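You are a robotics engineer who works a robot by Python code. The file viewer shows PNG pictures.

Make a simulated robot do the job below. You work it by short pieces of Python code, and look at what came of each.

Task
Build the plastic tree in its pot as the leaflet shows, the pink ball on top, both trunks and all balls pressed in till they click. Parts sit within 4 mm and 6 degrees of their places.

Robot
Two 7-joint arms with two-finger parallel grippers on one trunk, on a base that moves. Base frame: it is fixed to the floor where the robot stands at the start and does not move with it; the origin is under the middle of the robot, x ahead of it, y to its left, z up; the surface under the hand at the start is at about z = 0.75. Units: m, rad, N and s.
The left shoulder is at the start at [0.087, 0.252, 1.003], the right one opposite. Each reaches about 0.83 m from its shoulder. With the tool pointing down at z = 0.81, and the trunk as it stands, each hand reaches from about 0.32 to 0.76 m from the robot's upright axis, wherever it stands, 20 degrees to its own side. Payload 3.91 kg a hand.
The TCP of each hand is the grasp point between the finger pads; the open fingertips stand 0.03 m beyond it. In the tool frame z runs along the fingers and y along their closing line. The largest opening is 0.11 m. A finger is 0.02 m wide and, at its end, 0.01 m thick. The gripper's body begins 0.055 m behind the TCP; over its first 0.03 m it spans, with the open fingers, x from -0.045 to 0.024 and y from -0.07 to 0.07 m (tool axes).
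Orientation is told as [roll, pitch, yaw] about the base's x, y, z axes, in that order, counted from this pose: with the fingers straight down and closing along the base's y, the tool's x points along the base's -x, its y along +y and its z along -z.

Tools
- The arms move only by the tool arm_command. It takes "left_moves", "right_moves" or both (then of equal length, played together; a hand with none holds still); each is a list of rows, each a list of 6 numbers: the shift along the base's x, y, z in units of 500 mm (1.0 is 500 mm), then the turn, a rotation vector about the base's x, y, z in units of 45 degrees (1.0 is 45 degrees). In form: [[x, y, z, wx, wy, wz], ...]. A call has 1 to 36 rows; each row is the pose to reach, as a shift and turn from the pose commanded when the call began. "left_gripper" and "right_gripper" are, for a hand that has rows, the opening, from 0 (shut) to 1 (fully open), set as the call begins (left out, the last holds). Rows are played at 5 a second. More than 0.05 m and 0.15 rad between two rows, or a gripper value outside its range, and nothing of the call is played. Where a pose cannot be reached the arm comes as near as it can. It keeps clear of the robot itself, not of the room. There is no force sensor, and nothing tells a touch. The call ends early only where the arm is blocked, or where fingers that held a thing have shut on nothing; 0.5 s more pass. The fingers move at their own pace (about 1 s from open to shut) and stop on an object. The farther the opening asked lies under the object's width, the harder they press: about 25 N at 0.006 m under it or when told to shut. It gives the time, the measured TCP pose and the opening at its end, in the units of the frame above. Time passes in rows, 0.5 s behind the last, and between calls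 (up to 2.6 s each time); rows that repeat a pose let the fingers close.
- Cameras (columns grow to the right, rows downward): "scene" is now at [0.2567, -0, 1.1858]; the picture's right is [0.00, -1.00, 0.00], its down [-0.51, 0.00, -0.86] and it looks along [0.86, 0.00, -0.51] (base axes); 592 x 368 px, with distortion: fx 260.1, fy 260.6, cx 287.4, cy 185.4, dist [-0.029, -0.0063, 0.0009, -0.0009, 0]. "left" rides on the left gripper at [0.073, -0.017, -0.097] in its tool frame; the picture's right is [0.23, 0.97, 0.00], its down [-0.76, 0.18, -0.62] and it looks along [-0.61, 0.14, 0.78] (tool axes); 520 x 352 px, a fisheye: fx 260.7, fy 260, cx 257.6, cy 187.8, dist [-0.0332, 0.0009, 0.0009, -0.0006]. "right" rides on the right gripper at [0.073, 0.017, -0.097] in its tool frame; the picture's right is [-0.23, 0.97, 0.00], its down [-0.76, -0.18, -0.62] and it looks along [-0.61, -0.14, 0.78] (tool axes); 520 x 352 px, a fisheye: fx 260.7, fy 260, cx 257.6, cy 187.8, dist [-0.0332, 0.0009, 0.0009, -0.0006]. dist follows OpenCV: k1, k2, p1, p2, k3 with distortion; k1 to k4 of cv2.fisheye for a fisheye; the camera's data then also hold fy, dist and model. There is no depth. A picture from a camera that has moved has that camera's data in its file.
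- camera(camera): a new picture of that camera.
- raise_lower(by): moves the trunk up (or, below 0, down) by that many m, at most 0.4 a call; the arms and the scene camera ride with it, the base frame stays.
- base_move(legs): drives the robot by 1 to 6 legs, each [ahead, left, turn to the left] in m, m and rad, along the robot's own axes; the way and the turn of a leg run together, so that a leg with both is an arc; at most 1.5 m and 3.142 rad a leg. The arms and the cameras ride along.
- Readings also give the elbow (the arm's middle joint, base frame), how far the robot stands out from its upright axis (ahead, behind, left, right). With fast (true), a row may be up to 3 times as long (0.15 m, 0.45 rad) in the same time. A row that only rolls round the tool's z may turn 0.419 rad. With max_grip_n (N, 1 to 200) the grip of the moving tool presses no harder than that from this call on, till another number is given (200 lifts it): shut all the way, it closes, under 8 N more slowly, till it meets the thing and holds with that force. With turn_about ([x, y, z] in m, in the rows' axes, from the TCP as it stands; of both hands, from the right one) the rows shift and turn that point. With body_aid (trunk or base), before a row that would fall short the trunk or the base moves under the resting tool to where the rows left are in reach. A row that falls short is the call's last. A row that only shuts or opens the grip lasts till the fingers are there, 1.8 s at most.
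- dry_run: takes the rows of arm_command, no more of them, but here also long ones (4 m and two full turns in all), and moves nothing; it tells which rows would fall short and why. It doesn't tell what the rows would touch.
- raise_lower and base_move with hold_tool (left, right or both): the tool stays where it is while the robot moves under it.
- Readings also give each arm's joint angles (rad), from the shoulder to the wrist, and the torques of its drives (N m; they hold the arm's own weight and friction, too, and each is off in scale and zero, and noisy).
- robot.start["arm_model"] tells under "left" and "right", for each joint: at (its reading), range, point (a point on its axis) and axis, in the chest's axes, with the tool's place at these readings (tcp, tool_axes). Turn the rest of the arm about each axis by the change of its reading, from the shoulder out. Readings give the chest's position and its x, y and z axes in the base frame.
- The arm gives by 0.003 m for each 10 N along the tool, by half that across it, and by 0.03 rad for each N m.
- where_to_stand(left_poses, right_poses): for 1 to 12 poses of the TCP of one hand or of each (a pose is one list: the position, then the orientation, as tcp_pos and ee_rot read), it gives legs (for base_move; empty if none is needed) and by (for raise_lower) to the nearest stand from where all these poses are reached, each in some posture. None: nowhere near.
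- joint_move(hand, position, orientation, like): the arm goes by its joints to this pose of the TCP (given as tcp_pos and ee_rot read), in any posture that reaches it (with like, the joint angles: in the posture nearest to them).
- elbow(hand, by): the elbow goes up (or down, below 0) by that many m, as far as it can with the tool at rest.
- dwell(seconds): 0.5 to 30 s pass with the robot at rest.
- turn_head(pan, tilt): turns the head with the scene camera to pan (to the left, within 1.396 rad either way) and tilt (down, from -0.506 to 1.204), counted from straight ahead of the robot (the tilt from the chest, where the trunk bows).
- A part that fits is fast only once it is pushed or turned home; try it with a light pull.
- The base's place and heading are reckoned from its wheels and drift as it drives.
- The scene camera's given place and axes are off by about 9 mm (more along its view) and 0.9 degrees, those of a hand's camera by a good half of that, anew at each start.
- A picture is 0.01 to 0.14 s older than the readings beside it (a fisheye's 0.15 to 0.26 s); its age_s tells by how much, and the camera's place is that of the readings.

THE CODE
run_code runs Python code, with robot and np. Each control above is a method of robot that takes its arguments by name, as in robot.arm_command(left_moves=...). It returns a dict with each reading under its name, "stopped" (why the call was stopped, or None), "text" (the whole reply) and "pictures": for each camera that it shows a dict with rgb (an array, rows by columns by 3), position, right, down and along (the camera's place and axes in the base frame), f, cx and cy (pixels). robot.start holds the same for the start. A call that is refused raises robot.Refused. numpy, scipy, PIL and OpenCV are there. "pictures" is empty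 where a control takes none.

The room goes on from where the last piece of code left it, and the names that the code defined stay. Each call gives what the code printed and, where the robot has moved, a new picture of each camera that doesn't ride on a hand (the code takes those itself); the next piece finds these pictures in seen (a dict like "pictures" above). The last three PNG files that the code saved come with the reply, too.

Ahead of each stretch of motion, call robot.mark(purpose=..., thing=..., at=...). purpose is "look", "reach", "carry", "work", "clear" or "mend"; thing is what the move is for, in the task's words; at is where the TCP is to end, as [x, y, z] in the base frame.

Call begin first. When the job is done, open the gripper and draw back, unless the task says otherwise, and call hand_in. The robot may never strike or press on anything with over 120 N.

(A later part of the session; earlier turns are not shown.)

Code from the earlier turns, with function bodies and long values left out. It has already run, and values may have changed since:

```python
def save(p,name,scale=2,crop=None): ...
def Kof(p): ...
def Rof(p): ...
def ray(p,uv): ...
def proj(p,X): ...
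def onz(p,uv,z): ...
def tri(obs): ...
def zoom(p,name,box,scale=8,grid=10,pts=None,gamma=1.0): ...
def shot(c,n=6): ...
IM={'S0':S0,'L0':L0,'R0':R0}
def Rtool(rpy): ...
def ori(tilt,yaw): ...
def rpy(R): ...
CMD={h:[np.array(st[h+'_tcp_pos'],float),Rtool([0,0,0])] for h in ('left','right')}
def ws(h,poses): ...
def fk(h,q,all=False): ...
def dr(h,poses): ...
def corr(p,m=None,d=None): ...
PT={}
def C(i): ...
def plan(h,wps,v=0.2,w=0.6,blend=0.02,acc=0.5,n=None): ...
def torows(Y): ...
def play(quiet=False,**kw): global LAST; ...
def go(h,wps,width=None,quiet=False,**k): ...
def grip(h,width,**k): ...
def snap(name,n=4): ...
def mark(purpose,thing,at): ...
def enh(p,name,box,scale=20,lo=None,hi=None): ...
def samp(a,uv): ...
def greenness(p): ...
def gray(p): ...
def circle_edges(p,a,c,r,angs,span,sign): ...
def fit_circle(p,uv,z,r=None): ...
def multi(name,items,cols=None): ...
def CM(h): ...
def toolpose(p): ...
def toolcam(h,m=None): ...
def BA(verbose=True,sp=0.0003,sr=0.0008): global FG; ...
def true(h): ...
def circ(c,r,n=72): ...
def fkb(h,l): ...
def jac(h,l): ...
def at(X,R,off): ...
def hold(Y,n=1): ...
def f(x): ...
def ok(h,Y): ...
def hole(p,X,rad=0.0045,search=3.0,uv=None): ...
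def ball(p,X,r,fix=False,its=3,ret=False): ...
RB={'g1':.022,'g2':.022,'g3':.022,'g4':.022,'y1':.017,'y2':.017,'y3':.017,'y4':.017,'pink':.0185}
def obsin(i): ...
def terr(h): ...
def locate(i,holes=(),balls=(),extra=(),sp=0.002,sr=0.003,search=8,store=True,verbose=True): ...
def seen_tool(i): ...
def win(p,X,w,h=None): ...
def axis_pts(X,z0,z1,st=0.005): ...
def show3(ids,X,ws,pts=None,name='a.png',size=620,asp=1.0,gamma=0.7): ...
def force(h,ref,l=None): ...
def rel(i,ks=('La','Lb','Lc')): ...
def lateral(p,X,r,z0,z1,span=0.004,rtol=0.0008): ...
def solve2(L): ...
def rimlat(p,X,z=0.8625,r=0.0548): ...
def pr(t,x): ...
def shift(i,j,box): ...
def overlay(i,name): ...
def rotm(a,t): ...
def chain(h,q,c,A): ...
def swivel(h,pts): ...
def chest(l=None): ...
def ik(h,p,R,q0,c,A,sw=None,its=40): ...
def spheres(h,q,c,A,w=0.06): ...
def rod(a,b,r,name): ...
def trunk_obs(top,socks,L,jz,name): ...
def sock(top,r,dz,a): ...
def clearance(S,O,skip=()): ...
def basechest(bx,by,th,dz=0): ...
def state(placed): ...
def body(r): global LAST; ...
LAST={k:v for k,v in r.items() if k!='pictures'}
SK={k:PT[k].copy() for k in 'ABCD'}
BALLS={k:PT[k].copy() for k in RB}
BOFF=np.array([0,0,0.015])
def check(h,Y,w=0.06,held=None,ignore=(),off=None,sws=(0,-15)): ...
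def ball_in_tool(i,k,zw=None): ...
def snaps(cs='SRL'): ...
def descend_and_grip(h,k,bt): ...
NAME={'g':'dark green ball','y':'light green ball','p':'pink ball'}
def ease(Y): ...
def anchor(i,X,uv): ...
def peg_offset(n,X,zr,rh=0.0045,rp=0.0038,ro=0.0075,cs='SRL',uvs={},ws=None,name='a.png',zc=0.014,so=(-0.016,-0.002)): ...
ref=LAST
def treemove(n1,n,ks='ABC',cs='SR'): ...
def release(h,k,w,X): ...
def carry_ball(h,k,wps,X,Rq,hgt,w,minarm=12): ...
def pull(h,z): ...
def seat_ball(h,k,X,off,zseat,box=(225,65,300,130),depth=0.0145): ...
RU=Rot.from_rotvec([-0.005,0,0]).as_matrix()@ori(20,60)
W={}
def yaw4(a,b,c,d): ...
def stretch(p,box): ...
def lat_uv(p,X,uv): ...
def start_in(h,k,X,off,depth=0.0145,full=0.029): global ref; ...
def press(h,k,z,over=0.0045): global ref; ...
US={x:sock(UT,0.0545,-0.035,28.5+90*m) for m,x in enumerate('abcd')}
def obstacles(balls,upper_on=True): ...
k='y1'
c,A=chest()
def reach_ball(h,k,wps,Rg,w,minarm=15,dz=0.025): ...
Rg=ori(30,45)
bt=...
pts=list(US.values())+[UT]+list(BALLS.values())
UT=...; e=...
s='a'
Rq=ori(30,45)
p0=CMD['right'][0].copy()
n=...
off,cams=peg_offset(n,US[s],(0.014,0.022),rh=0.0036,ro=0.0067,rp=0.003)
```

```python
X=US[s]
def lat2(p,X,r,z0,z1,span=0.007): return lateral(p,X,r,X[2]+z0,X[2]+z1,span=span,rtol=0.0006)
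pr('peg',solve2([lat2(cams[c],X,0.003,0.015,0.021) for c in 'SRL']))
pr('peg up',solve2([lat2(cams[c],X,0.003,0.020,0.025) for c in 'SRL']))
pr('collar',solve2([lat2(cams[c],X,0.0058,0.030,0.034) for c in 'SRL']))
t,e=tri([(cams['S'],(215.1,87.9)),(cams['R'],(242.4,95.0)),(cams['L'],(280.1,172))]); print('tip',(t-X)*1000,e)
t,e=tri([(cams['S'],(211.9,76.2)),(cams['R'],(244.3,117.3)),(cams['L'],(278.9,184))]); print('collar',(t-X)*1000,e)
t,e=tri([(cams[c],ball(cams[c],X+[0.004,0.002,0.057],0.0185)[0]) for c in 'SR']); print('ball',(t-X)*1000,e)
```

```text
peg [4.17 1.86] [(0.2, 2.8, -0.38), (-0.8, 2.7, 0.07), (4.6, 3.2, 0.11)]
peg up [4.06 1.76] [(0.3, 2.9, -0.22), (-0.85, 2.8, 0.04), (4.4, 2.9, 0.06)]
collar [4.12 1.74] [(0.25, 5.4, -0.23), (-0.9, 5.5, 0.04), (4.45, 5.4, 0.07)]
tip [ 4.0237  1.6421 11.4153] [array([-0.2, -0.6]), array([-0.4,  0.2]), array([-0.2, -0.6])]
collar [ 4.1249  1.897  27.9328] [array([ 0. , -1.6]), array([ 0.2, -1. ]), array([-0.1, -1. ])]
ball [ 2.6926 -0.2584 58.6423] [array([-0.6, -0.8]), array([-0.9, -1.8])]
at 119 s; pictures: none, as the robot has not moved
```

```python
def start_in(h,k,X,off,depth=0.0145,full=0.028):
    global ref
    ref=LAST; R=CMD[h][1]; p1=CMD[h][0]-np.r_[off,0]
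    mark('carry',NAME[k[0]],p1+[0,0,-full])
    play(**{h:ease(plan(h,[(p1+[0,0,-0.003],R),(p1+[0,0,-depth],R)],v=0.02,acc=0.08,blend=0.002))},quiet=True)
    terr(h); F=force(h,ref); print('F',F)
    n=snaps()
    if k in RB: print(n,ball_in_tool(h[0].upper()+n,k))
    return n,F
def seat_ball(h,k,X,off,zseat,box=(210,75,285,140),depth=0.0145):
    n1,F=start_in(h,k,X,off,depth); ns=[n1]
    if F[2]<2.5:
        n2,F,T=press(h,k,zseat,0.005); ns.append(n2)
        if abs(T[2]-zseat)<0.003 and F[2]>6:
            n3,F=pull(h,zseat-0.005+F[2]*0.00052+0.002); ns.append(n3)
    multi('a.png',[(IM[h[0].upper()+m],box,5,{'gamma':.6}) for m in ns])
    return ns
ns=seat_ball('right',k,X,[0.0043,0.0019],CMD['right'][0][2]-0.0277,depth=0.016)
```

```text
right true [0.6098 0.085  1.1265] err [-0.4  0.5  0.5] [ 0.0034 -0.0006 -0.0022] fk [ 1.3  0.3 -0.5] tau [15.51, 3.39, 8.62, -0.05, 0.1, -0.36, -0.07]
F [ 0.6  0.9 -0.6]
59 (array([-0.0003, -0.001 ,  0.0146]), (array([248.112 , 163.2727]), np.float64(0.01854042495016175), 58))
right true [0.6096 0.0858 1.116 ] err [-0.6  1.3  6.7] [ 0.0077 -0.0077 -0.0039] fk [1.9 0.8 3.9] tau [11.86, 2.42, 4.82, 0.38, 0.97, 0.66, -0.02]
F [1.9 1.3 9.4]
60 (array([-0.0005, -0.0009,  0.0145]), (array([248.3196, 163.6803]), np.float64(0.01861193931881138), 52))
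right true [0.6103 0.0854 1.1153] err [ 0.1  0.9 -0.9] [ 0.0023 -0.0035 -0.0041] fk [ 2.2  0.1 -2.3] tau [16.73, 2.8, 8.89, -0.81, -0.11, -0.3, -0.03]
F [-0.5 -0.  -1.4]
at 123 s; pictures: scene, a.png
```

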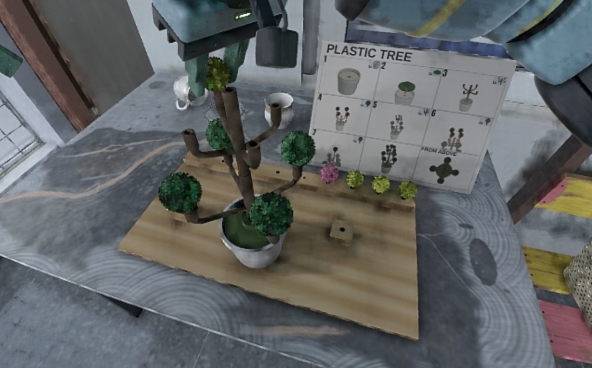

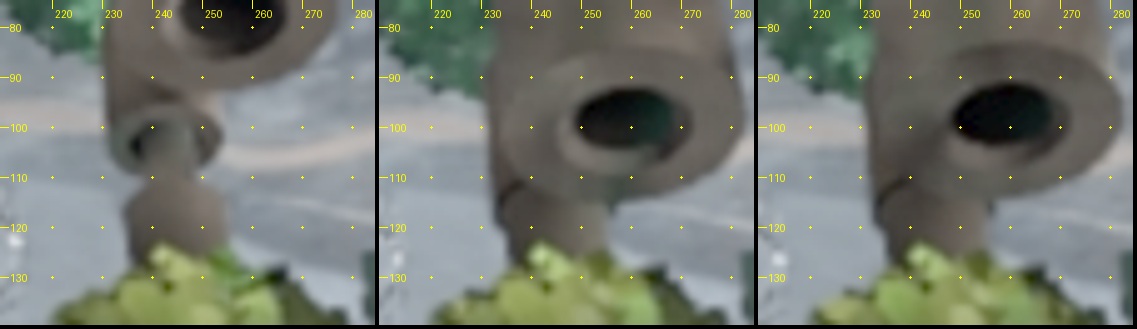

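```python
n3,F=pull('right',CMD['right'][0][2]+0.0013)
multi('a.png',[(IM['R'+m],(210,75,285,140),5,{'gamma':.6}) for m in (ns[1],n3)]+[(IM['L'+n3],(258,145,298,180),9,{'gamma':1})])
print(shift('R'+ns[1],'R'+n3,(240,85,280,110)))
```

```text
right true [0.6099 0.0844 1.1194] err [-0.3 -0.1  1.9] [ 0.0046 -0.003  -0.0036] fk [1.3 0.7 0.1] tau [15.96, 2.23, 8.48, -0.24, 0.0, -0.35, -0.03]
F [-0.1 -0.9 -0. ]
[ 1.25 -3.72]
at 124 s; pictures: scene, a.png
```

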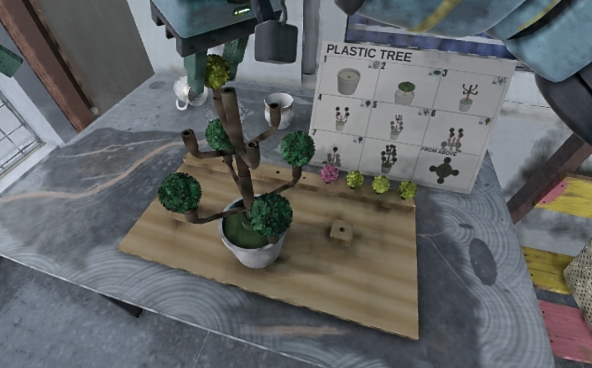

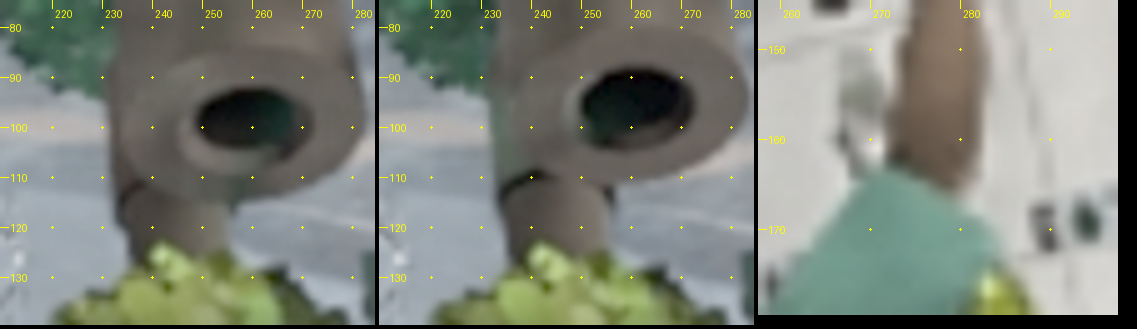

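```python
def gap_mm(h,v0,v1,below,ro):
    tc=toolcam(h); R=ori(30,0); dn=R.T@[0,0,-1.]; cd=tc['position']-BOFF; cd-=dn*(cd@dn); cd/=np.linalg.norm(cd)
    zs=np.linspace(below-0.01,below+0.03,200); v=proj(tc,BOFF+cd*ro+zs[:,None]*dn)[:,1]
    return (np.interp(-v0,-v,zs)-np.interp(-v1,-v,zs))*1000
sets={'D':('24','25','26'),'C':('31','32','33'),'A':('38','39','40'),'B':('45','46','47')}
multi('a.png',[(stretch(IM['L'+m],(243,72,285,112)),(243,72,285,112),9,{'grid':5}) for s_ in sets.values() for m in s_],3)
for s_,ms in sets.items(): print(s_,[round(IM['L'+m]['cmd']['left'][0][2],4) for m in ms],[IM['L'+m]['read']['left_tcp_pos'][2] for m in ms],[IM['L'+m]['read']['left_joint torques'] for m in ms])
print(gap_mm('left',81,96,0.037,0.0077),gap_mm('right',96.2,110,0.030,0.0067))
print([(round(IM['R'+m]['cmd']['right'][0][2],4),IM['R'+m]['read']['right_tcp_pos'][2]) for m in ns+[n3]])
```

```text
D [np.float64(1.0133), np.float64(0.9955), np.float64(1.003)] [1.0139, 1.0027, 1.0014] [[16.65, 0.63, 7.99, 1.29, -0.07, 0.45, 0.0], [11.9, 0.59, 3.42, 1.7, 0.99, -0.6, 0.03], [18.74, -0.05, 9.07, 1.42, -0.57, 0.52, 0.07]]
C [np.float64(1.0131), np.float64(0.9955), np.float64(1.003)] [1.0116, 1.0009, 1.0018] [[13.68, 1.18, 7.02, -0.88, -0.28, 0.17, -0.02], [10.98, 0.84, 2.67, -0.26, 0.37, -0.67, 0.08], [14.88, 0.18, 7.68, -0.2, -0.81, 0.2, 0.02]]
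A [np.float64(1.0133), np.float64(0.996), np.float64(1.0027)] [1.0128, 1.001, 1.0012] [[16.27, 1.04, 7.76, 0.45, -0.57, 0.49, -0.02], [12.05, 1.03, 3.69, 0.79, 0.53, -0.43, 0.03], [17.92, 0.38, 8.24, 1.19, -0.28, 0.62, 0.12]]
B [np.float64(1.013), np.float64(0.996), np.float64(1.0053)] [1.0134, 1.0019, 1.0019] [[13.1, 1.66, 6.7, -0.78, -0.48, 0.11, 0.05], [8.15, 1.58, 2.17, -0.36, 0.56, -0.25, -0.03], [14.47, 2.21, 8.64, -1.14, -0.84, 0.12, -0.05]]
12.449115783687466 10.274954835662857
[(np.float64(1.126), 1.1257), (np.float64(1.1093), 1.1155), (np.float64(1.1162), 1.1139), (np.float64(1.1175), 1.1187)]
at 124 s; pictures: a.png
```

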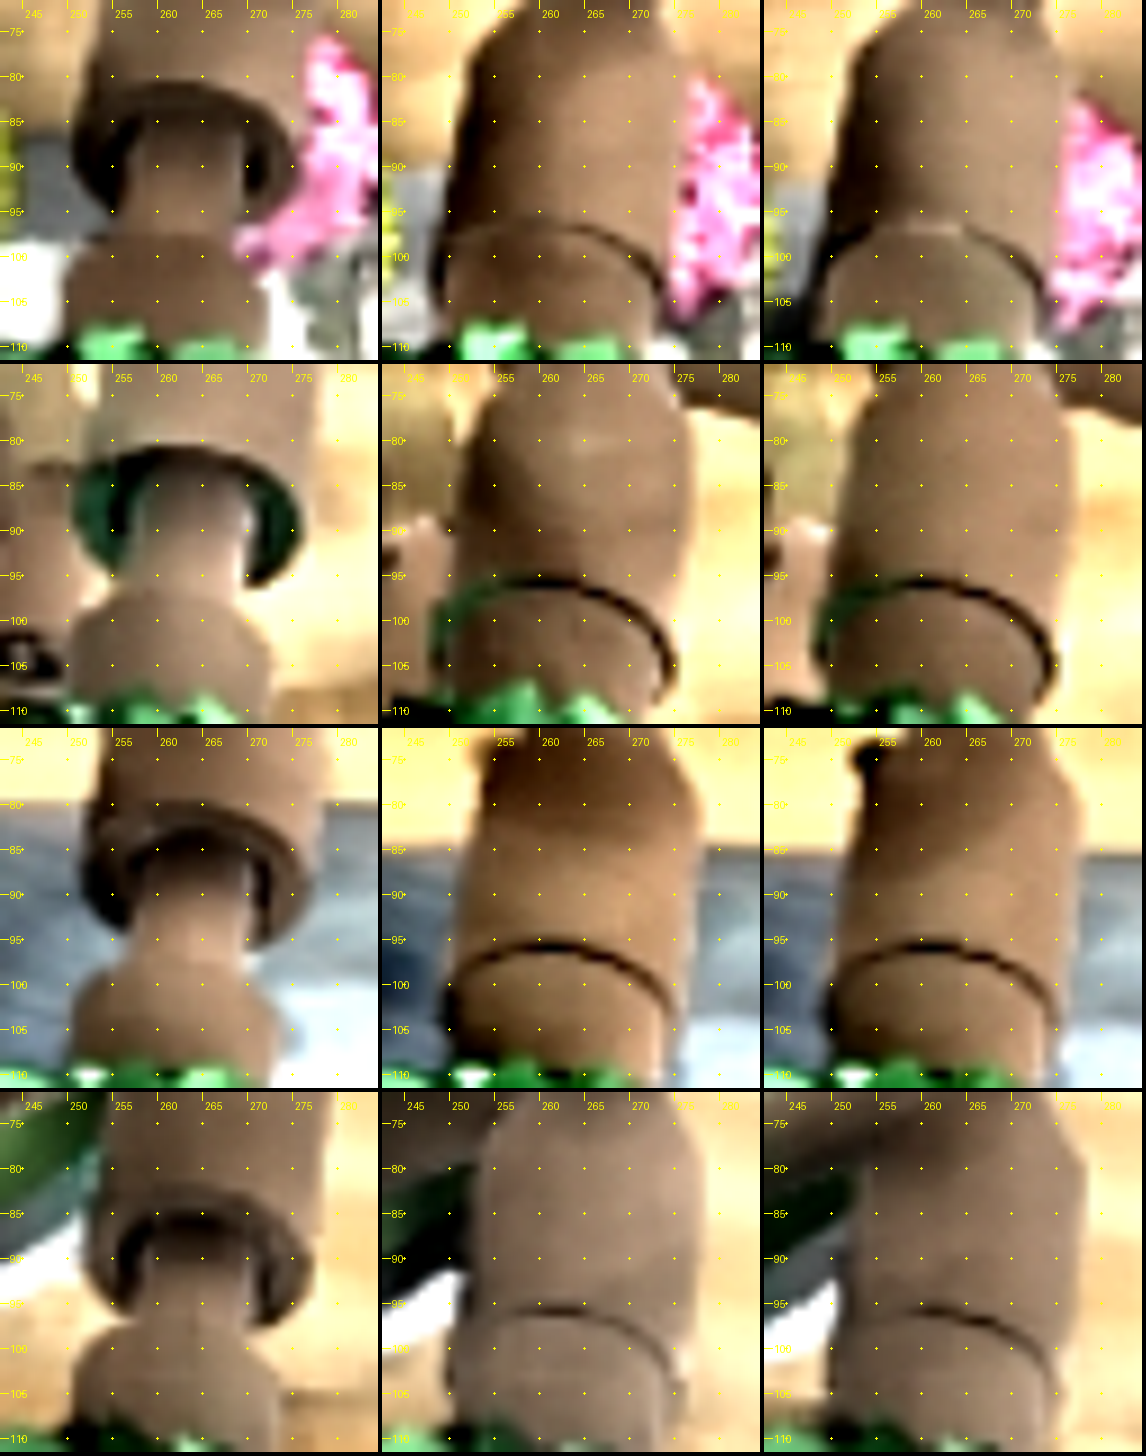

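```python
zseat=1.1158; pxy=CMD['right'][0][:2].copy()
mark('mend','light green ball',np.r_[pxy,zseat+0.027])
play(right=ease(plan('right',[(np.r_[pxy,zseat+0.027],Rq)],v=0.05,acc=0.15)))
terr('right'); print(force('right',ref))
n=snaps(); print(ball_in_tool('R'+n,k))
off,cams=peg_offset(n,US[s],(0.014,0.022),rh=0.0036,ro=0.0067,rp=0.003)
```

```text
right t 125.4 cmd [0.6102 0.0845 1.1428] err mm [ 2.2  0.5 -0.1] rot err [ 0.002 -0.002 -0.002] w 0.0365 q [ 2.32  0.1  -1.19  1.52 -1.69  1.57 -2.49]
right true [0.6089 0.0842 1.1448] err [-1.3 -0.3  2. ] [ 0.0024 -0.0016 -0.0035] fk [ 1.2  0.8 -1. ] tau [15.96, 2.38, 8.25, -0.64, 0.12, -0.41, -0.07]
[-0.3 -1.1  0.3]
(array([-0.0005, -0.0009,  0.0145]), (array([248.3762, 163.61  ]), np.float64(0.018707382228103336), 57))
peg [-0.54 -0.12] [(-0.2, 2.8, -0.24), (0.25, 3.0, 0.05), (-0.45, 2.8, 0.06)]
socket wall [0.14 0.43] [(1.15, 6.1, 0.78), (0.1, 7.0, -0.17), (0.15, 6.6, -0.21)]
dirs [array([-0.29,  0.96]), array([-0.57,  0.82]), array([0.82, 0.57])] [np.float64(1.37), np.float64(0.61), np.float64(1.29)]
at 125 s; pictures: scene, a.png
```

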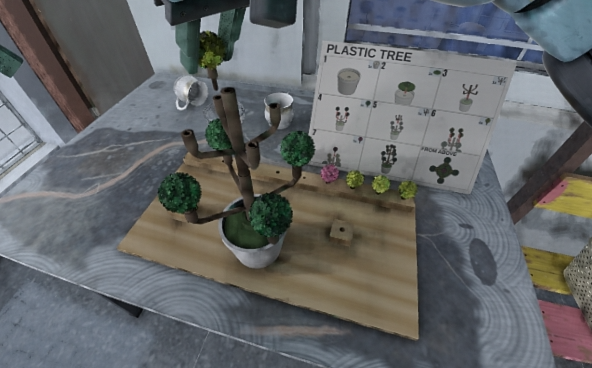

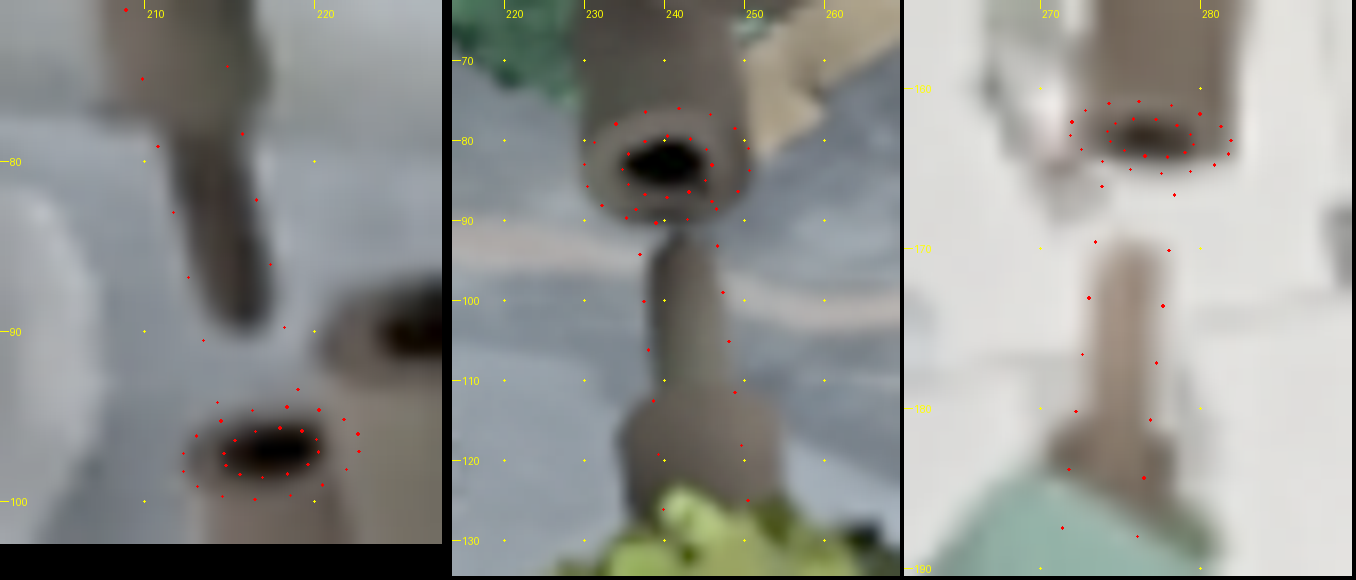

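```python
n1,F=start_in('right',k,US[s],[-0.0004,-0.0001],0.0155); ns=[n1]
if F[2]<2.5:
    n2,F,T=press('right',k,zseat,0.008); ns.append(n2)
    n3,F=pull('right',zseat+0.0027); ns.append(n3)
    print(shift('R'+n2,'R'+n3,(240,85,280,110)))
multi('a.png',[(IM['R'+m],(210,75,285,140),5,{'gamma':.6}) for m in ns])
```

```text
right true [0.6113 0.0848 1.1289] err [0.7 0.2 1.6] [ 0.0035 -0.0006 -0.003 ] fk [ 1.4  0.9 -1.4] tau [15.98, 1.96, 8.31, -0.5, 0.06, -0.41, -0.05]
F [ 0.1 -0.4 -0. ]
64 (array([-0.0004, -0.0009,  0.0146]), (array([248.1986, 163.3731]), np.float64(0.01857126794878312), 59))
right true [0.6124 0.0862 1.1151] err [1.8 1.6 7.3] [ 0.009  -0.0106 -0.0045] fk [1.1 1.  4.9] tau [9.62, 1.83, 3.04, 1.1, 1.27, 0.78, 0.0]
F [ 2.3  1.7 13.9]
65 (array([-0.0005, -0.001 ,  0.0145]), (array([248.219 , 163.6177]), np.float64(0.018663604918389278), 51))
right true [0.6111 0.0851 1.1207] err [0.5 0.5 2.2] [ 0.0017 -0.0017 -0.003 ] fk [ 1.5  1.4 -0.7] tau [15.94, 2.02, 8.4, -0.56, 0.11, -0.4, -0.06]
F [ 0.2  0.1 -0.1]
[-0.49 -9.26]
at 130 s; pictures: scene, a.png
```

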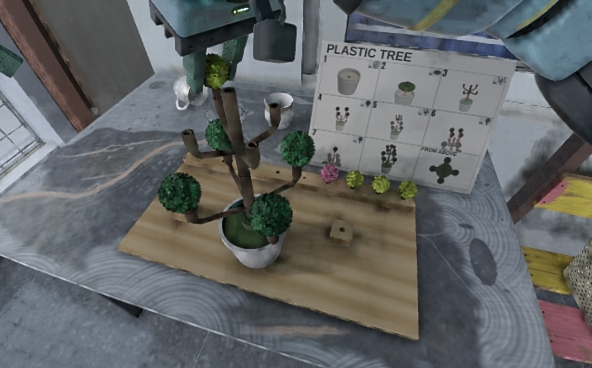

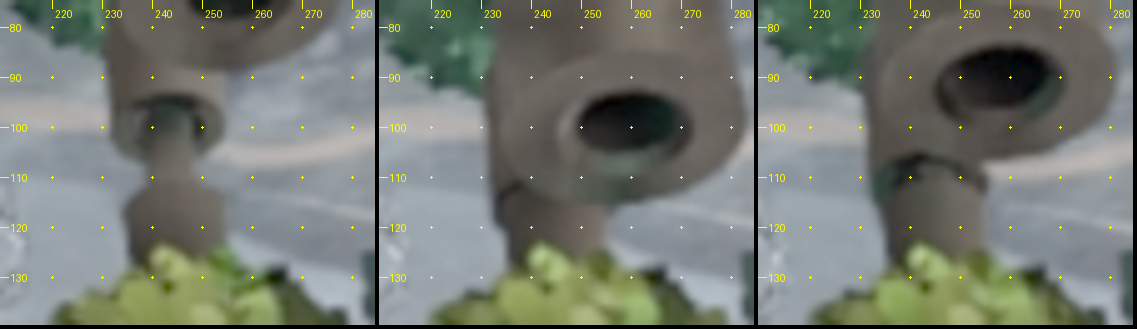

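```python
zseat=1.115; pxy=CMD['right'][0][:2].copy(); nseat=n2
mark('mend','light green ball',np.r_[pxy,zseat+0.027])
play(right=ease(plan('right',[(np.r_[pxy,zseat+0.027],Rq)],v=0.05,acc=0.15)),quiet=True)
n=snaps()
off,cams=peg_offset(n,US[s],(0.014,0.022),rh=0.0036,ro=0.0067,rp=0.003,name='/tmp/x.bmp')
assert np.abs(off).max()<0.0012
n1,F=start_in('right',k,US[s],off*0.7,0.0155); ns=[n1]
assert F[2]<2.5
ref=LAST; pxy=CMD['right'][0][:2].copy()
mark('work','light green ball',np.r_[pxy,zseat])
for z in (1.1165,1.115,1.1135,1.112,1.110):
    play(right=ease(plan('right',[(np.r_[pxy,z],Rq)],v=0.03,acc=0.15)),quiet=True)
    m=snaps('R'); ns.append(m)
    print(m,z,'F',force('right',ref),'z',LAST['right_tcp_pos'][2],toolpose(IM['R'+m])[0][2].round(4),'shift',shift('R'+nseat,'R'+m,(240,85,280,110)),LAST['right_joint torques'])
multi('a.png',[(IM['R'+m],(222,85,272,130),6,{'gamma':.6}) for m in ns])
```

```text
peg [-0.78 -1.  ] [(-0.6, 2.7, 0.13), (-0.4, 3.0, -0.02), (-1.25, 2.8, -0.04)]
socket wall [-0.14 -0.28] [(1.15, 6.1, 1.38), (-0.45, 7.1, -0.3), (-0.65, 6.7, -0.38)]
dirs [array([-0.29,  0.96]), array([-0.57,  0.82]), array([0.82, 0.57])] [np.float64(1.37), np.float64(0.61), np.float64(1.29)]
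right true [0.6116 0.0862 1.1272] err [0.4 0.9 0.7] [ 0.0002  0.0008 -0.0044] fk [ 1.4  0.7 -1.3] tau [16.08, 3.06, 8.37, -0.29, -0.1, -0.59, -0.01]
F [-0.8 -0.1 -0.7]
68 (array([-0.0005, -0.0009,  0.0145]), (array([248.2533, 163.5639]), np.float64(0.018598889333613342), 56))
69 1.1165 F [0.3 0.2 1. ] z 1.1178 1.1179 shift [-0.82 -9.71] [15.59, 2.91, 8.12, -0.43, 0.03, -0.45, -0.03]
70 1.115 F [0.7 0.4 2.2] z 1.1151 1.1171 shift [ 0.38 -4.84] [14.86, 2.91, 7.72, -0.03, 0.13, -0.34, 0.01]
71 1.1135 F [0.9 0.3 3. ] z 1.1149 1.1151 shift [ 0.43 -1.63] [14.85, 2.13, 7.41, -0.6, 0.27, -0.19, -0.07]
72 1.112 F [1.6 0.9 5. ] z 1.1149 1.115 shift [ 0.21 -1.33] [13.66, 2.56, 6.74, -0.04, 0.51, -0.03, -0.04]
73 1.11 F [2.3 1.4 8.7] z 1.1148 1.1157 shift [-0.51 -0.65] [12.1, 2.45, 5.26, 0.65, 0.78, 0.31, 0.04]
at 136 s; pictures: scene, a.png
```

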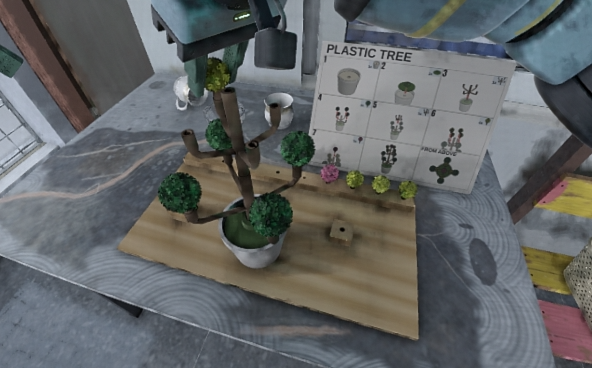

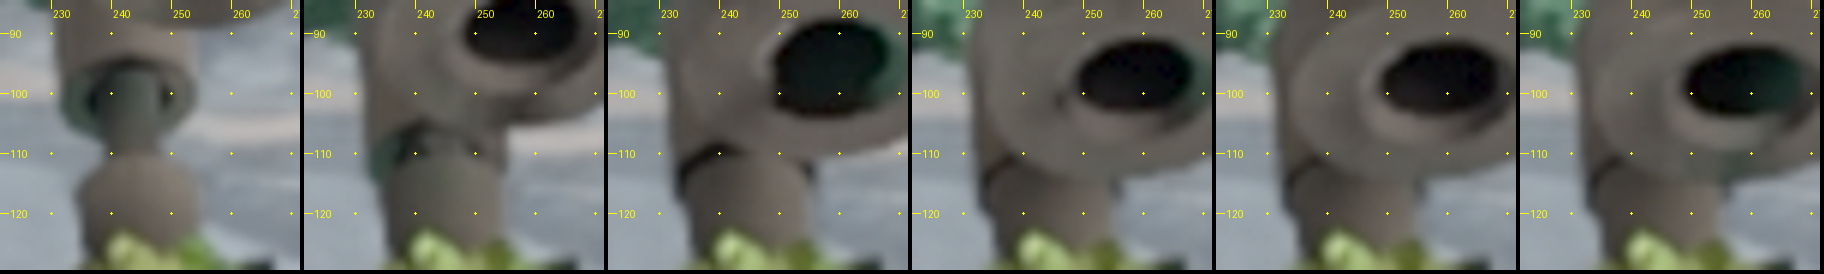

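```python
ns=[ns[-1]]
for z in (1.1160,1.1166,1.1172):
    play(right=ease(plan('right',[(np.r_[pxy,z],Rq)],v=0.03,acc=0.15)),quiet=True)
    m=snaps('R'); ns.append(m); F=force('right',ref); sh=shift('R'+nseat,'R'+m,(240,85,280,110))
    print(m,z,'F',F,'z',LAST['right_tcp_pos'][2],toolpose(IM['R'+m])[0][2].round(4),'shift',sh,LAST['right_joint torques'])
    if F[2]<-3.2 or sh[1]<-3.3: break
multi('a.png',[(IM['R'+m],(222,85,272,130),6,{'gamma':.6}) for m in ns])
```

```text
74 1.116 F [ 0.1 -0.3 -1.4] z 1.1149 1.1156 shift [-0.62 -0.95] [16.74, 2.26, 9.11, -0.85, -0.15, -0.6, -0.06]
75 1.1166 F [-0.7 -0.9 -5.1] z 1.115 1.1148 shift [-0.62 -1.55] [18.49, 2.48, 10.36, -1.03, -0.55, -0.96, -0.06]
at 138 s; pictures: scene, a.png
```

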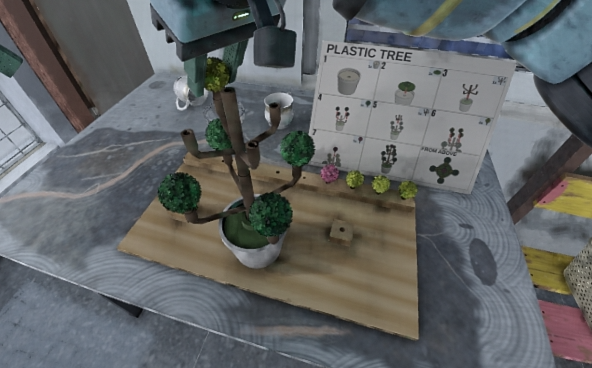

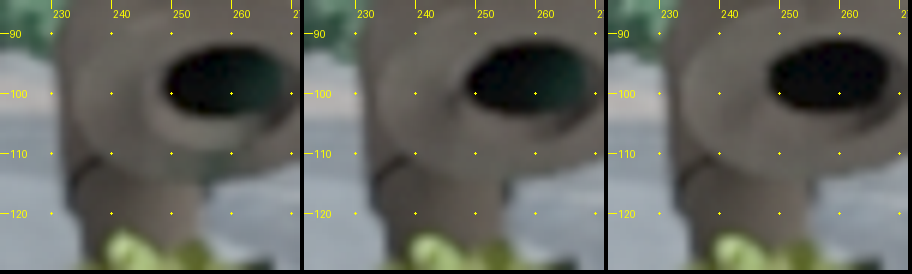

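```python
def release(h,k,w,X,dz=-0.0017):
    mark('clear',NAME[k[0]],CMD[h][0]+[0,0,dz]); r=play(**{h:np.array([[0,0,dz,0,0,0.]]),h+'_w':w},quiet=True); BALLS[k]=X
    print('width',r[h+'_width'],force(h,ref))
    assert r[h+'_width']>w-0.005
    return snaps()
m=release('right',k,0.047,US[s]+[0,0,0.03])
multi('a.png',[(IM['R'+x],(200,85,300,215),4,{'gamma':.6}) for x in (ns[-1],m)])
```

```text
width 0.0471 [0.7 0.5 0.8]
at 138 s; pictures: scene, a.png
```

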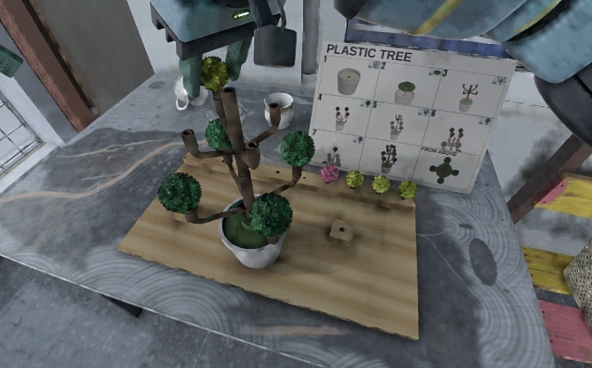

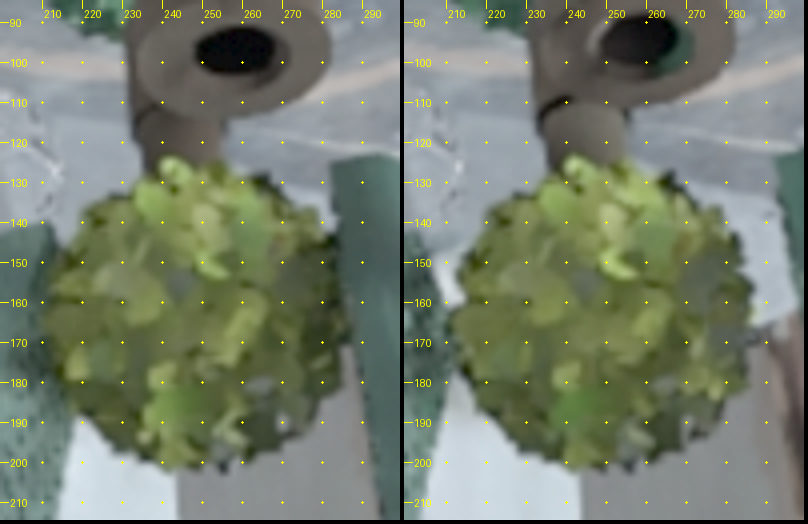

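```python
m2=snaps()
for x in ('70','71','73','75',m,m2): print(x,'top',shift('R75','R'+x,(240,85,280,106)),'ball',shift('R75','R'+x,(225,128,275,195)))
bb=(226,98,264,128)
multi('a.png',[(stretch(IM['R'+x],bb),bb,10,{'gamma':.7,'grid':5}) for x in ('70','71','73','75',m,m2)],3)
print(LAST['time'],robot.camera(camera='right')['text'])
```

```text
70 top [ 0.36 -3.52] ball [0.04 0.  ]
71 top [0.34 0.05] ball [0.02 0.01]
73 top [0.37 0.77] ball [0.03 0.05]
75 top [ 0. -0.] ball [ 0. -0.]
76 top [ 0.39 -2.81] ball [ 0.32 -0.1 ]
77 top [ 0.37 -2.82] ball [ 0.33 -0.1 ]
138.4 taken
at 138 s; pictures: a.png
```

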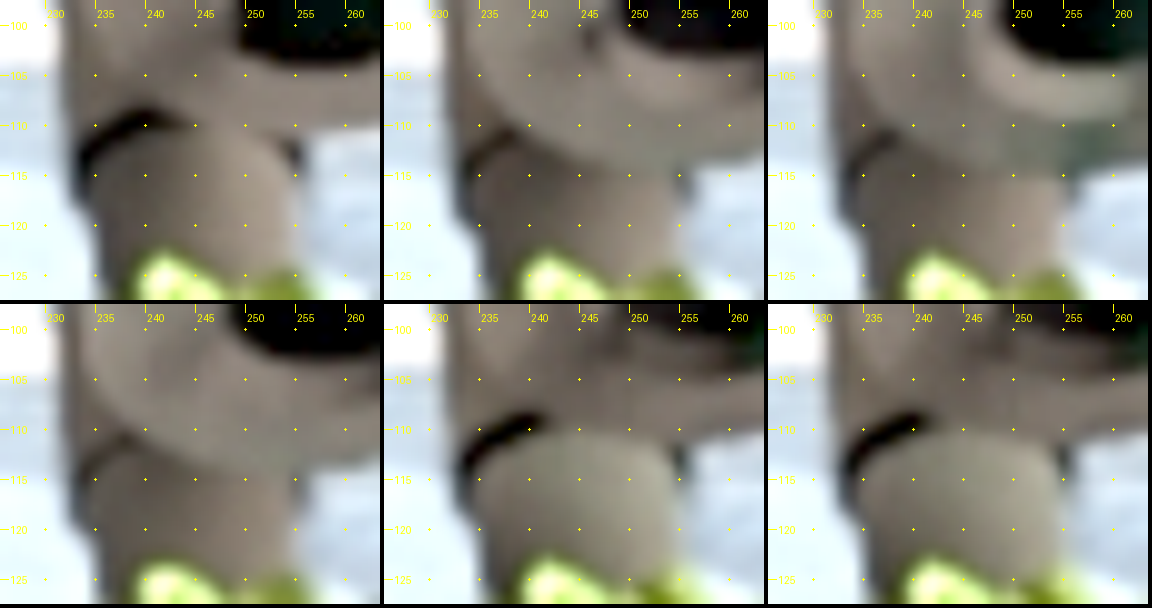

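```python
mark('mend','light green ball',np.r_[pxy,zseat])
r=grip('right',0.0,quiet=True); print(r['right_width'],force('right',ref))
ref0=ref
n2,F,T=press('right',k,zseat,0.005); ref=ref0
n3,F=pull('right',zseat+0.0009)
print('top',shift('R75','R'+n2,(240,85,280,106)),shift('R75','R'+n3,(240,85,280,106)),'ball',shift('R75','R'+n3,(225,128,275,195)))
multi('a.png',[(stretch(IM['R'+x],bb),bb,10,{'gamma':.7,'grid':5}) for x in (m2,n2,n3)],3)
```

```text
0.0365 [0.7 0.1 0.5]
right true [0.6099 0.085  1.1144] err [-1.2 -0.3  4.4] [ 0.0042 -0.0041 -0.0031] fk [1.  1.5 4.4] tau [13.25, 2.6, 6.07, 0.31, 0.54, 0.14, -0.02]
F [1.1 1.2 5.8]
78 (array([-0.0008, -0.0009,  0.0144]), (array([248.531 , 164.2189]), np.float64(0.018632292971291993), 58))
right true [0.6109 0.0856 1.1162] err [-0.3  0.3  0.3] [ 0.005  -0.0028 -0.0019] fk [ 1.3  2.4 -1.3] tau [18.41, 2.6, 9.82, -0.8, -0.45, -0.74, -0.03]
F [-0.1  0.  -4.3]
top [0.54 1.61] [0.34 1.2 ] ball [0.22 0.66]
at 141 s; pictures: scene, a.png
```

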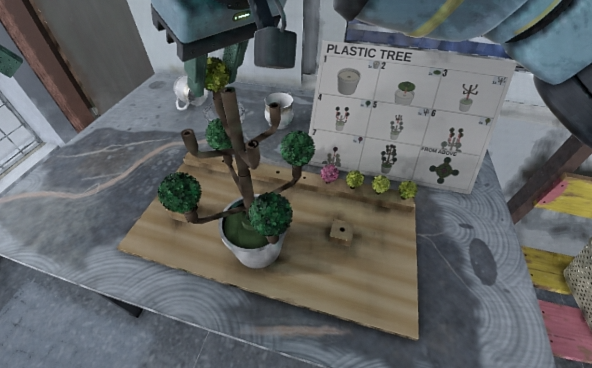

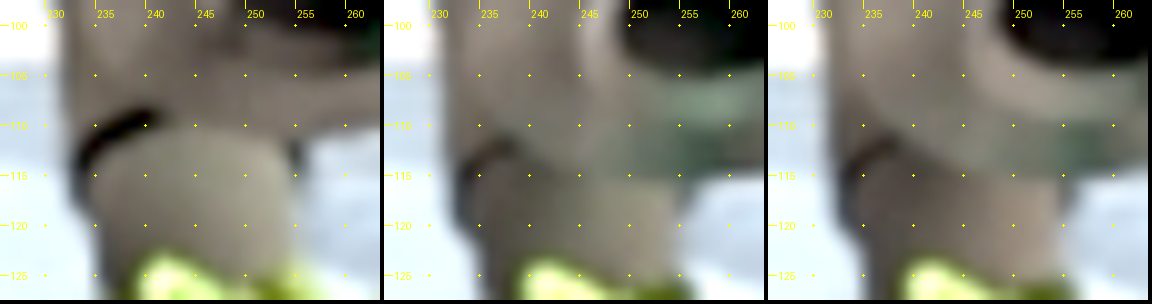

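```python
play(right=np.array([[0,0,-0.0045,0,0,0.]]),quiet=True); n4=snaps('R'); F=force('right',ref)
sh=shift('R75','R'+n4,(240,85,280,106)); print(F,sh)
if sh[1]>0 and F[2]>-1:
    m=release('right',k,0.047,US[s]+[0,0,0.03],dz=0.0)
    print('top',shift('R75','R'+m,(240,85,280,106)),'ball',shift('R75','R'+m,(225,128,275,195)))
multi('a.png',[(stretch(IM['R'+x],bb),bb,10,{'gamma':.7,'grid':5}) for x in (n3,n4,m)],3)
```

```text
[0.4 0.3 5.3] [1.08 1.31]
width 0.0472 [0.6 0.3 0.5]
top [2.19 8.64] ball [1.24 6.33]
at 143 s; pictures: scene, a.png
```

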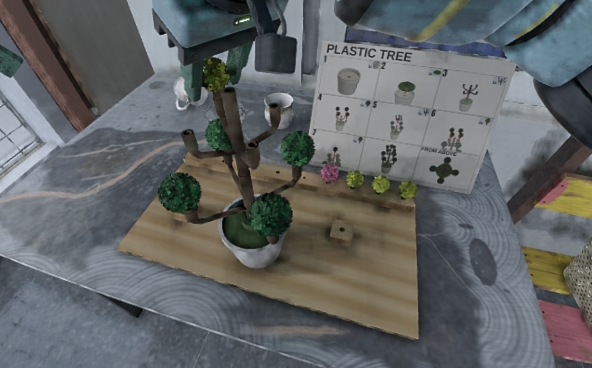

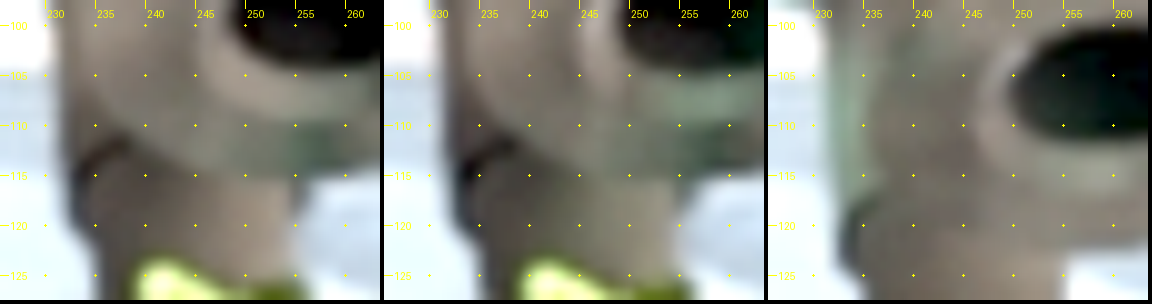

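```python
items=[]
for i,ks in (('L44','ACD'),('L37','D'),('L30','D'),('L46','ACD'),('S48','AD')):
    for x in ks:
        p=C(i); px=np.linalg.norm(SK[x]-p['position'])/260; w=int(0.017/px); bb_=win(p,SK[x]+[0,0,0.002],w)
        try: items.append((stretch(IM[i],bb_),bb_,round(300/(2*w)),{'gamma':.8,'grid':0}))
        except Exception as e: print(i,x,'out')
multi('a.png',items,5)
def dz_between(i,j,X,w):
    p=C(i); sh=shift(i,j,win(p,X,w)); J=(proj(p,X+[0,0,0.001])-proj(p,X))[0]; return round(float(sh@J/(J@J)),2)
for x,(np_,nr) in {'D':('25','27'),'C':('32','34'),'A':('39','41'),'B':('46','48')}.items():
    for c in 'SR':
        if c=='R' and x=='B': continue
        print(x,c,'ball',[dz_between(c+np_,c+nr,W[x]+d,6) for d in ([0,0,-0.01],[-0.012,0.012,-0.005],[-0.012,0.012,0.008])],'socket',dz_between(c+np_,c+nr,SK[x]-[0,0,0.025],8))
multi('b.png',[(IM['R'+m_],win(C('R'+m_),SK[x]+[0,0,0.02],32,42),4,{'gamma':.7,'grid':0}) for x,ms in {'D':('25','27'),'C':('32','34'),'A':('39','41')}.items() for m_ in ms])
```

```text
D S ball [3.07, -2.59, -0.61] socket 0.76
D R ball [3.08, 10.86, -9.11] socket 0.68
C S ball [7.95, -23.44, -4.02] socket -19.29
C R ball [-0.35, -0.3, -9.36] socket -0.05
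A S ball [0.76, -1.27, 2.35] socket -0.36
A R ball [16.57, 12.06, 1.94] socket 0.73
B S ball [10.39, 8.05, 12.86] socket -0.18
at 143 s; pictures: a.png, b.png
```

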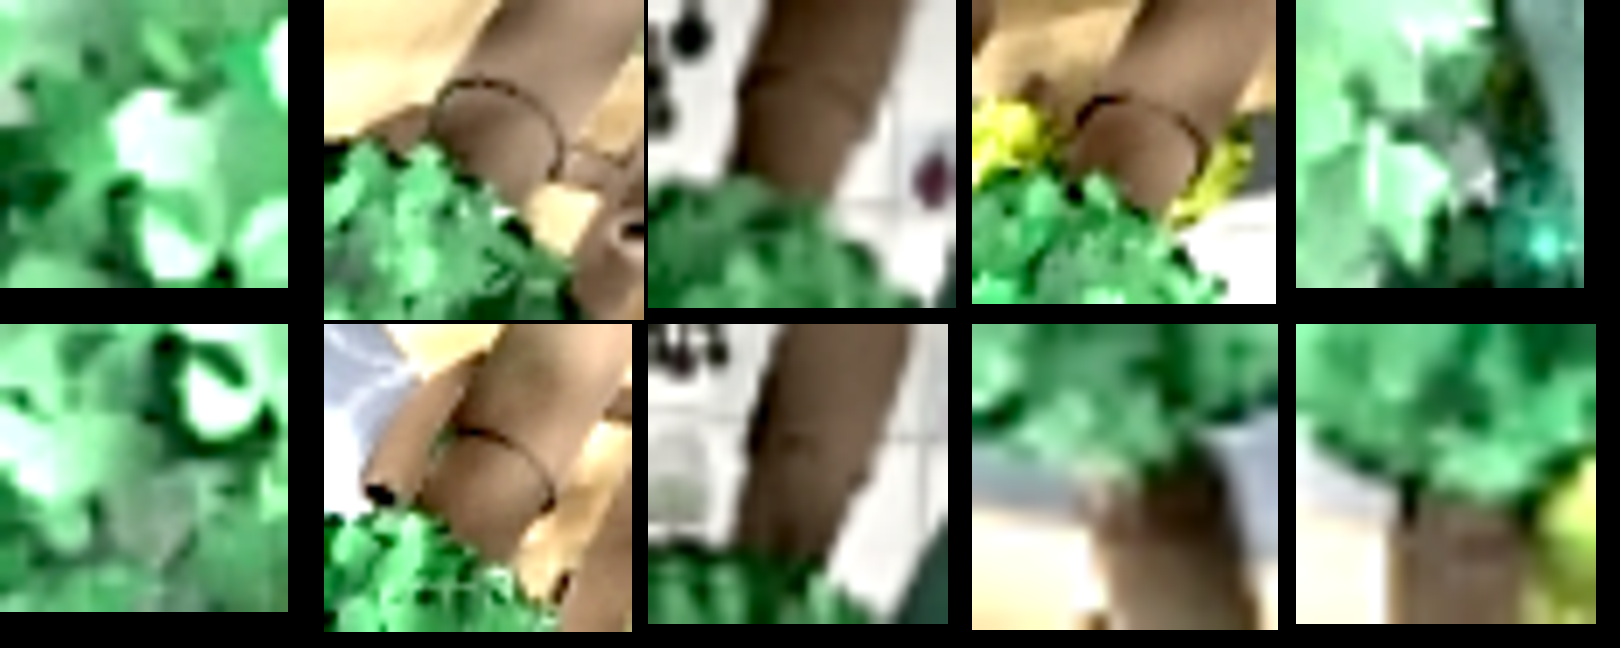

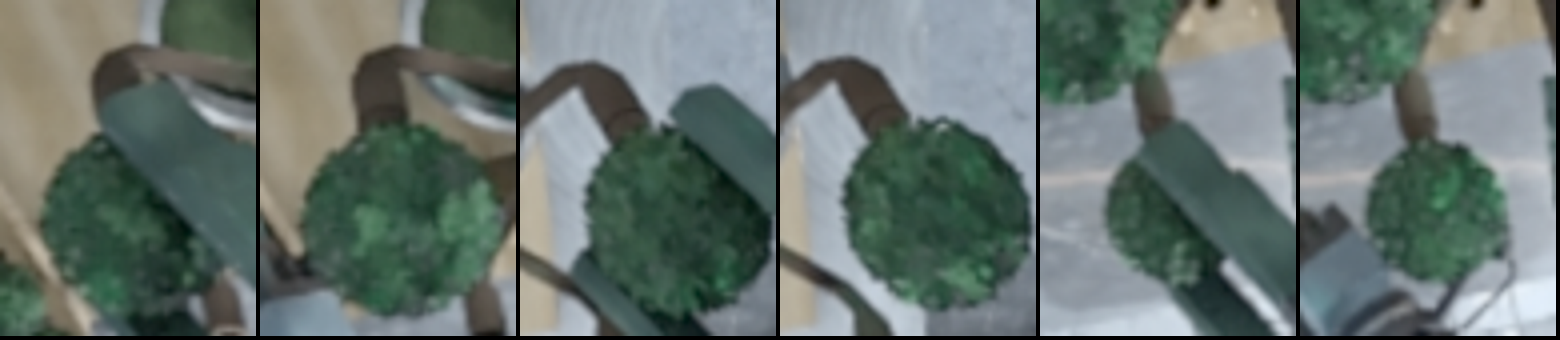

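```python
k='y2'; Rg=ori(30,40); p0=CMD['right'][0].copy()
n,bt=reach_ball('right',k,[(p0+[0,0,0.055],Rq),at((0.70,-0.09,1.14),Rg,BOFF),at(BALLS[k]+[0.0,0,0.16],Rg,BOFF)],Rg,0.047)
assert np.abs(bt-[0.0125,0,0.0367]).max()<0.005
descend_and_grip('right',k,bt)
s='b'; Rq=ori(30,50); p0=CMD['right'][0].copy(); FF=np.array([-0.0028,-0.001,0])
n=carry_ball('right',k,[(p0+[0,0,0.10],Rg),at((0.69,-0.11,1.15),Rg,BOFF),at((0.61,0.02,1.185),ori(30,47),BOFF)],US[s]+FF,Rq,0.056,0.0365)
def peg_offset(n,X,zr,rh=0.0036,rp=0.0029,ro=0.0067,cs='SRL',uvs={},name='a.png',zc=0.014,so=(-0.012,-0.002)):
    L=[];items=[];Ls=[];cams={}
    for c in cs:
        i=c+n; p=corr(IM[i]); px=np.linalg.norm(X-p['position'])/260
        uv=uvs[c] if c in uvs else hole(p,X,rh,search=0.004/px)
        p=cams[c]=anchor(i,X,uv)
        L.append(lateral(p,X,rp,X[2]+zr[0],X[2]+zr[1],span=0.0055,rtol=0.0004))
        Ls.append(lateral(p,X,ro,X[2]+so[0],X[2]+so[1],span=0.0012,rtol=0.0005))
    x=solve2(L); pr('peg',x); pr('socket wall',solve2(Ls)); print('dirs',[l[0].round(2) for l in L],[float(round(l[3]*1000,2)) for l in L],'hole',[proj(cams[c],X)[0].round(1) for c in cs])
    for c in cs:
        p=cams[c]; px=np.linalg.norm(X-p['position'])/260; w=int(0.019/px); Xp=X+np.r_[x[0],0]; nn=np.r_[L[cs.index(c)][0],0]
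        pts=np.r_[circ(X,rh,12),circ(X,ro,16),[Xp+s_*rp*nn+[0,0,z] for s_ in(-1,1) for z in np.arange(0.005,0.036,0.005)]]
        items.append((p,win(p,X+[0,0,zc],w,int(w*1.3)),max(1,round(440/(2*w))),{'gamma':0.7,'pts':proj(p,pts)}))
    multi(name,items)
    return x[0],cams
off,cams=peg_offset(n,US[s],(0.014,0.022))
```

```text
clear {'arm': (39, 'body', 'Utrunk', 0), 'fingers': (3, 'finger', 'y1', 0), 'held': (999,)} rows 21 qmax [2.36 0.72 1.39 1.72 2.08 1.76 2.94] q4min 1.49
right t 147.2 cmd [ 0.7077 -0.1527  0.8511] err mm [ 0.9  1.  -1.1] rot err [ 0.004 -0.005 -0.006] w 0.0472 q [ 1.72  0.7  -1.3   1.69 -1.99  1.12 -2.87]
right true [ 0.7078 -0.1513  0.8498] err [ 0.1  1.4 -1.3] [ 0.0053 -0.0059 -0.0047] fk [ 1.7 -0.8 -0.3] tau [16.57, 2.97, 8.82, 3.1, 0.34, -0.44, -0.01]
82 [0.0125 0.0003 0.0366] (array([246.0282, 122.0365]), np.float64(0.019124656390750592), 60) [-0.2  0.2  0. ]
clear {'arm': (30, 'body', 'y3', 2), 'fingers': (5, 'finger', 'y2', 1), 'held': (999,)} rows 3 qmax [1.72 0.7  1.3  1.69 2.02 1.12 2.88] q4min 1.67
before closing 83 [0.0028 0.0006 0.0134] (array([249.6531, 158.8234]), np.float64(0.018685303759927125), 60)
width 0.0364
right true [ 0.7057 -0.1501  0.827 ] err [-1.8  2.4  0.9] [ 0.0058 -0.0049 -0.0039] fk [ 1.5 -1.6  0.8] tau [15.86, 3.12, 8.74, 3.02, 0.26, -0.53, -0.04]
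held 84 [ 0.0002 -0.001   0.015 ] (array([247.8269, 161.9523]), np.float64(0.01876884414213307), 56)
clear {'arm': (32, 'body', 'y3', 0), 'fingers': (11, 'finger', 'y3', 0), 'held': (8, 'stem', 'b', 23)} rows 24 qmax [2.37 0.71 1.31 1.73 2.09 1.89 2.95] q4min 1.56
right t 154.3 cmd [0.5377 0.1059 1.1416] err mm [-0.2 -0.1 -1.3] rot err [ 0.004 -0.005 -0.008] w 0.0364 q [ 2.32  0.08 -1.16  1.71 -1.67  1.59 -2.35]
right true [0.5379 0.1057 1.144 ] err [ 0.2 -0.2  2.4] [ 0.0038 -0.0056 -0.0089] fk [ 2.  -1.1  0.1] tau [13.89, 3.39, 8.22, -0.95, 0.0, -0.47, -0.06]
85 [ 0.0001 -0.0006  0.0149] (array([248.7294, 162.1337]), np.float64(0.01884946998883085), 51)
peg [-0.23 -0.9 ] [(-1.05, 2.9, -0.35), (-0.45, 2.9, 0.1), (-0.5, 2.5, 0.07)]
socket wall [ 0.42 -0.5 ] [(-0.95, 6.9, -0.32), (-0.55, 6.9, 0.1), (0.25, 6.9, 0.07)]
dirs [array([-0.44,  0.9 ]), array([-0.63,  0.77]), array([0.92, 0.4 ])] [1.16, 0.6, 1.1] hole [array([185.9, 132.8]), array([240.8,  82. ]), array([236.6, 136.9])]
at 154 s; pictures: scene, a.png
```

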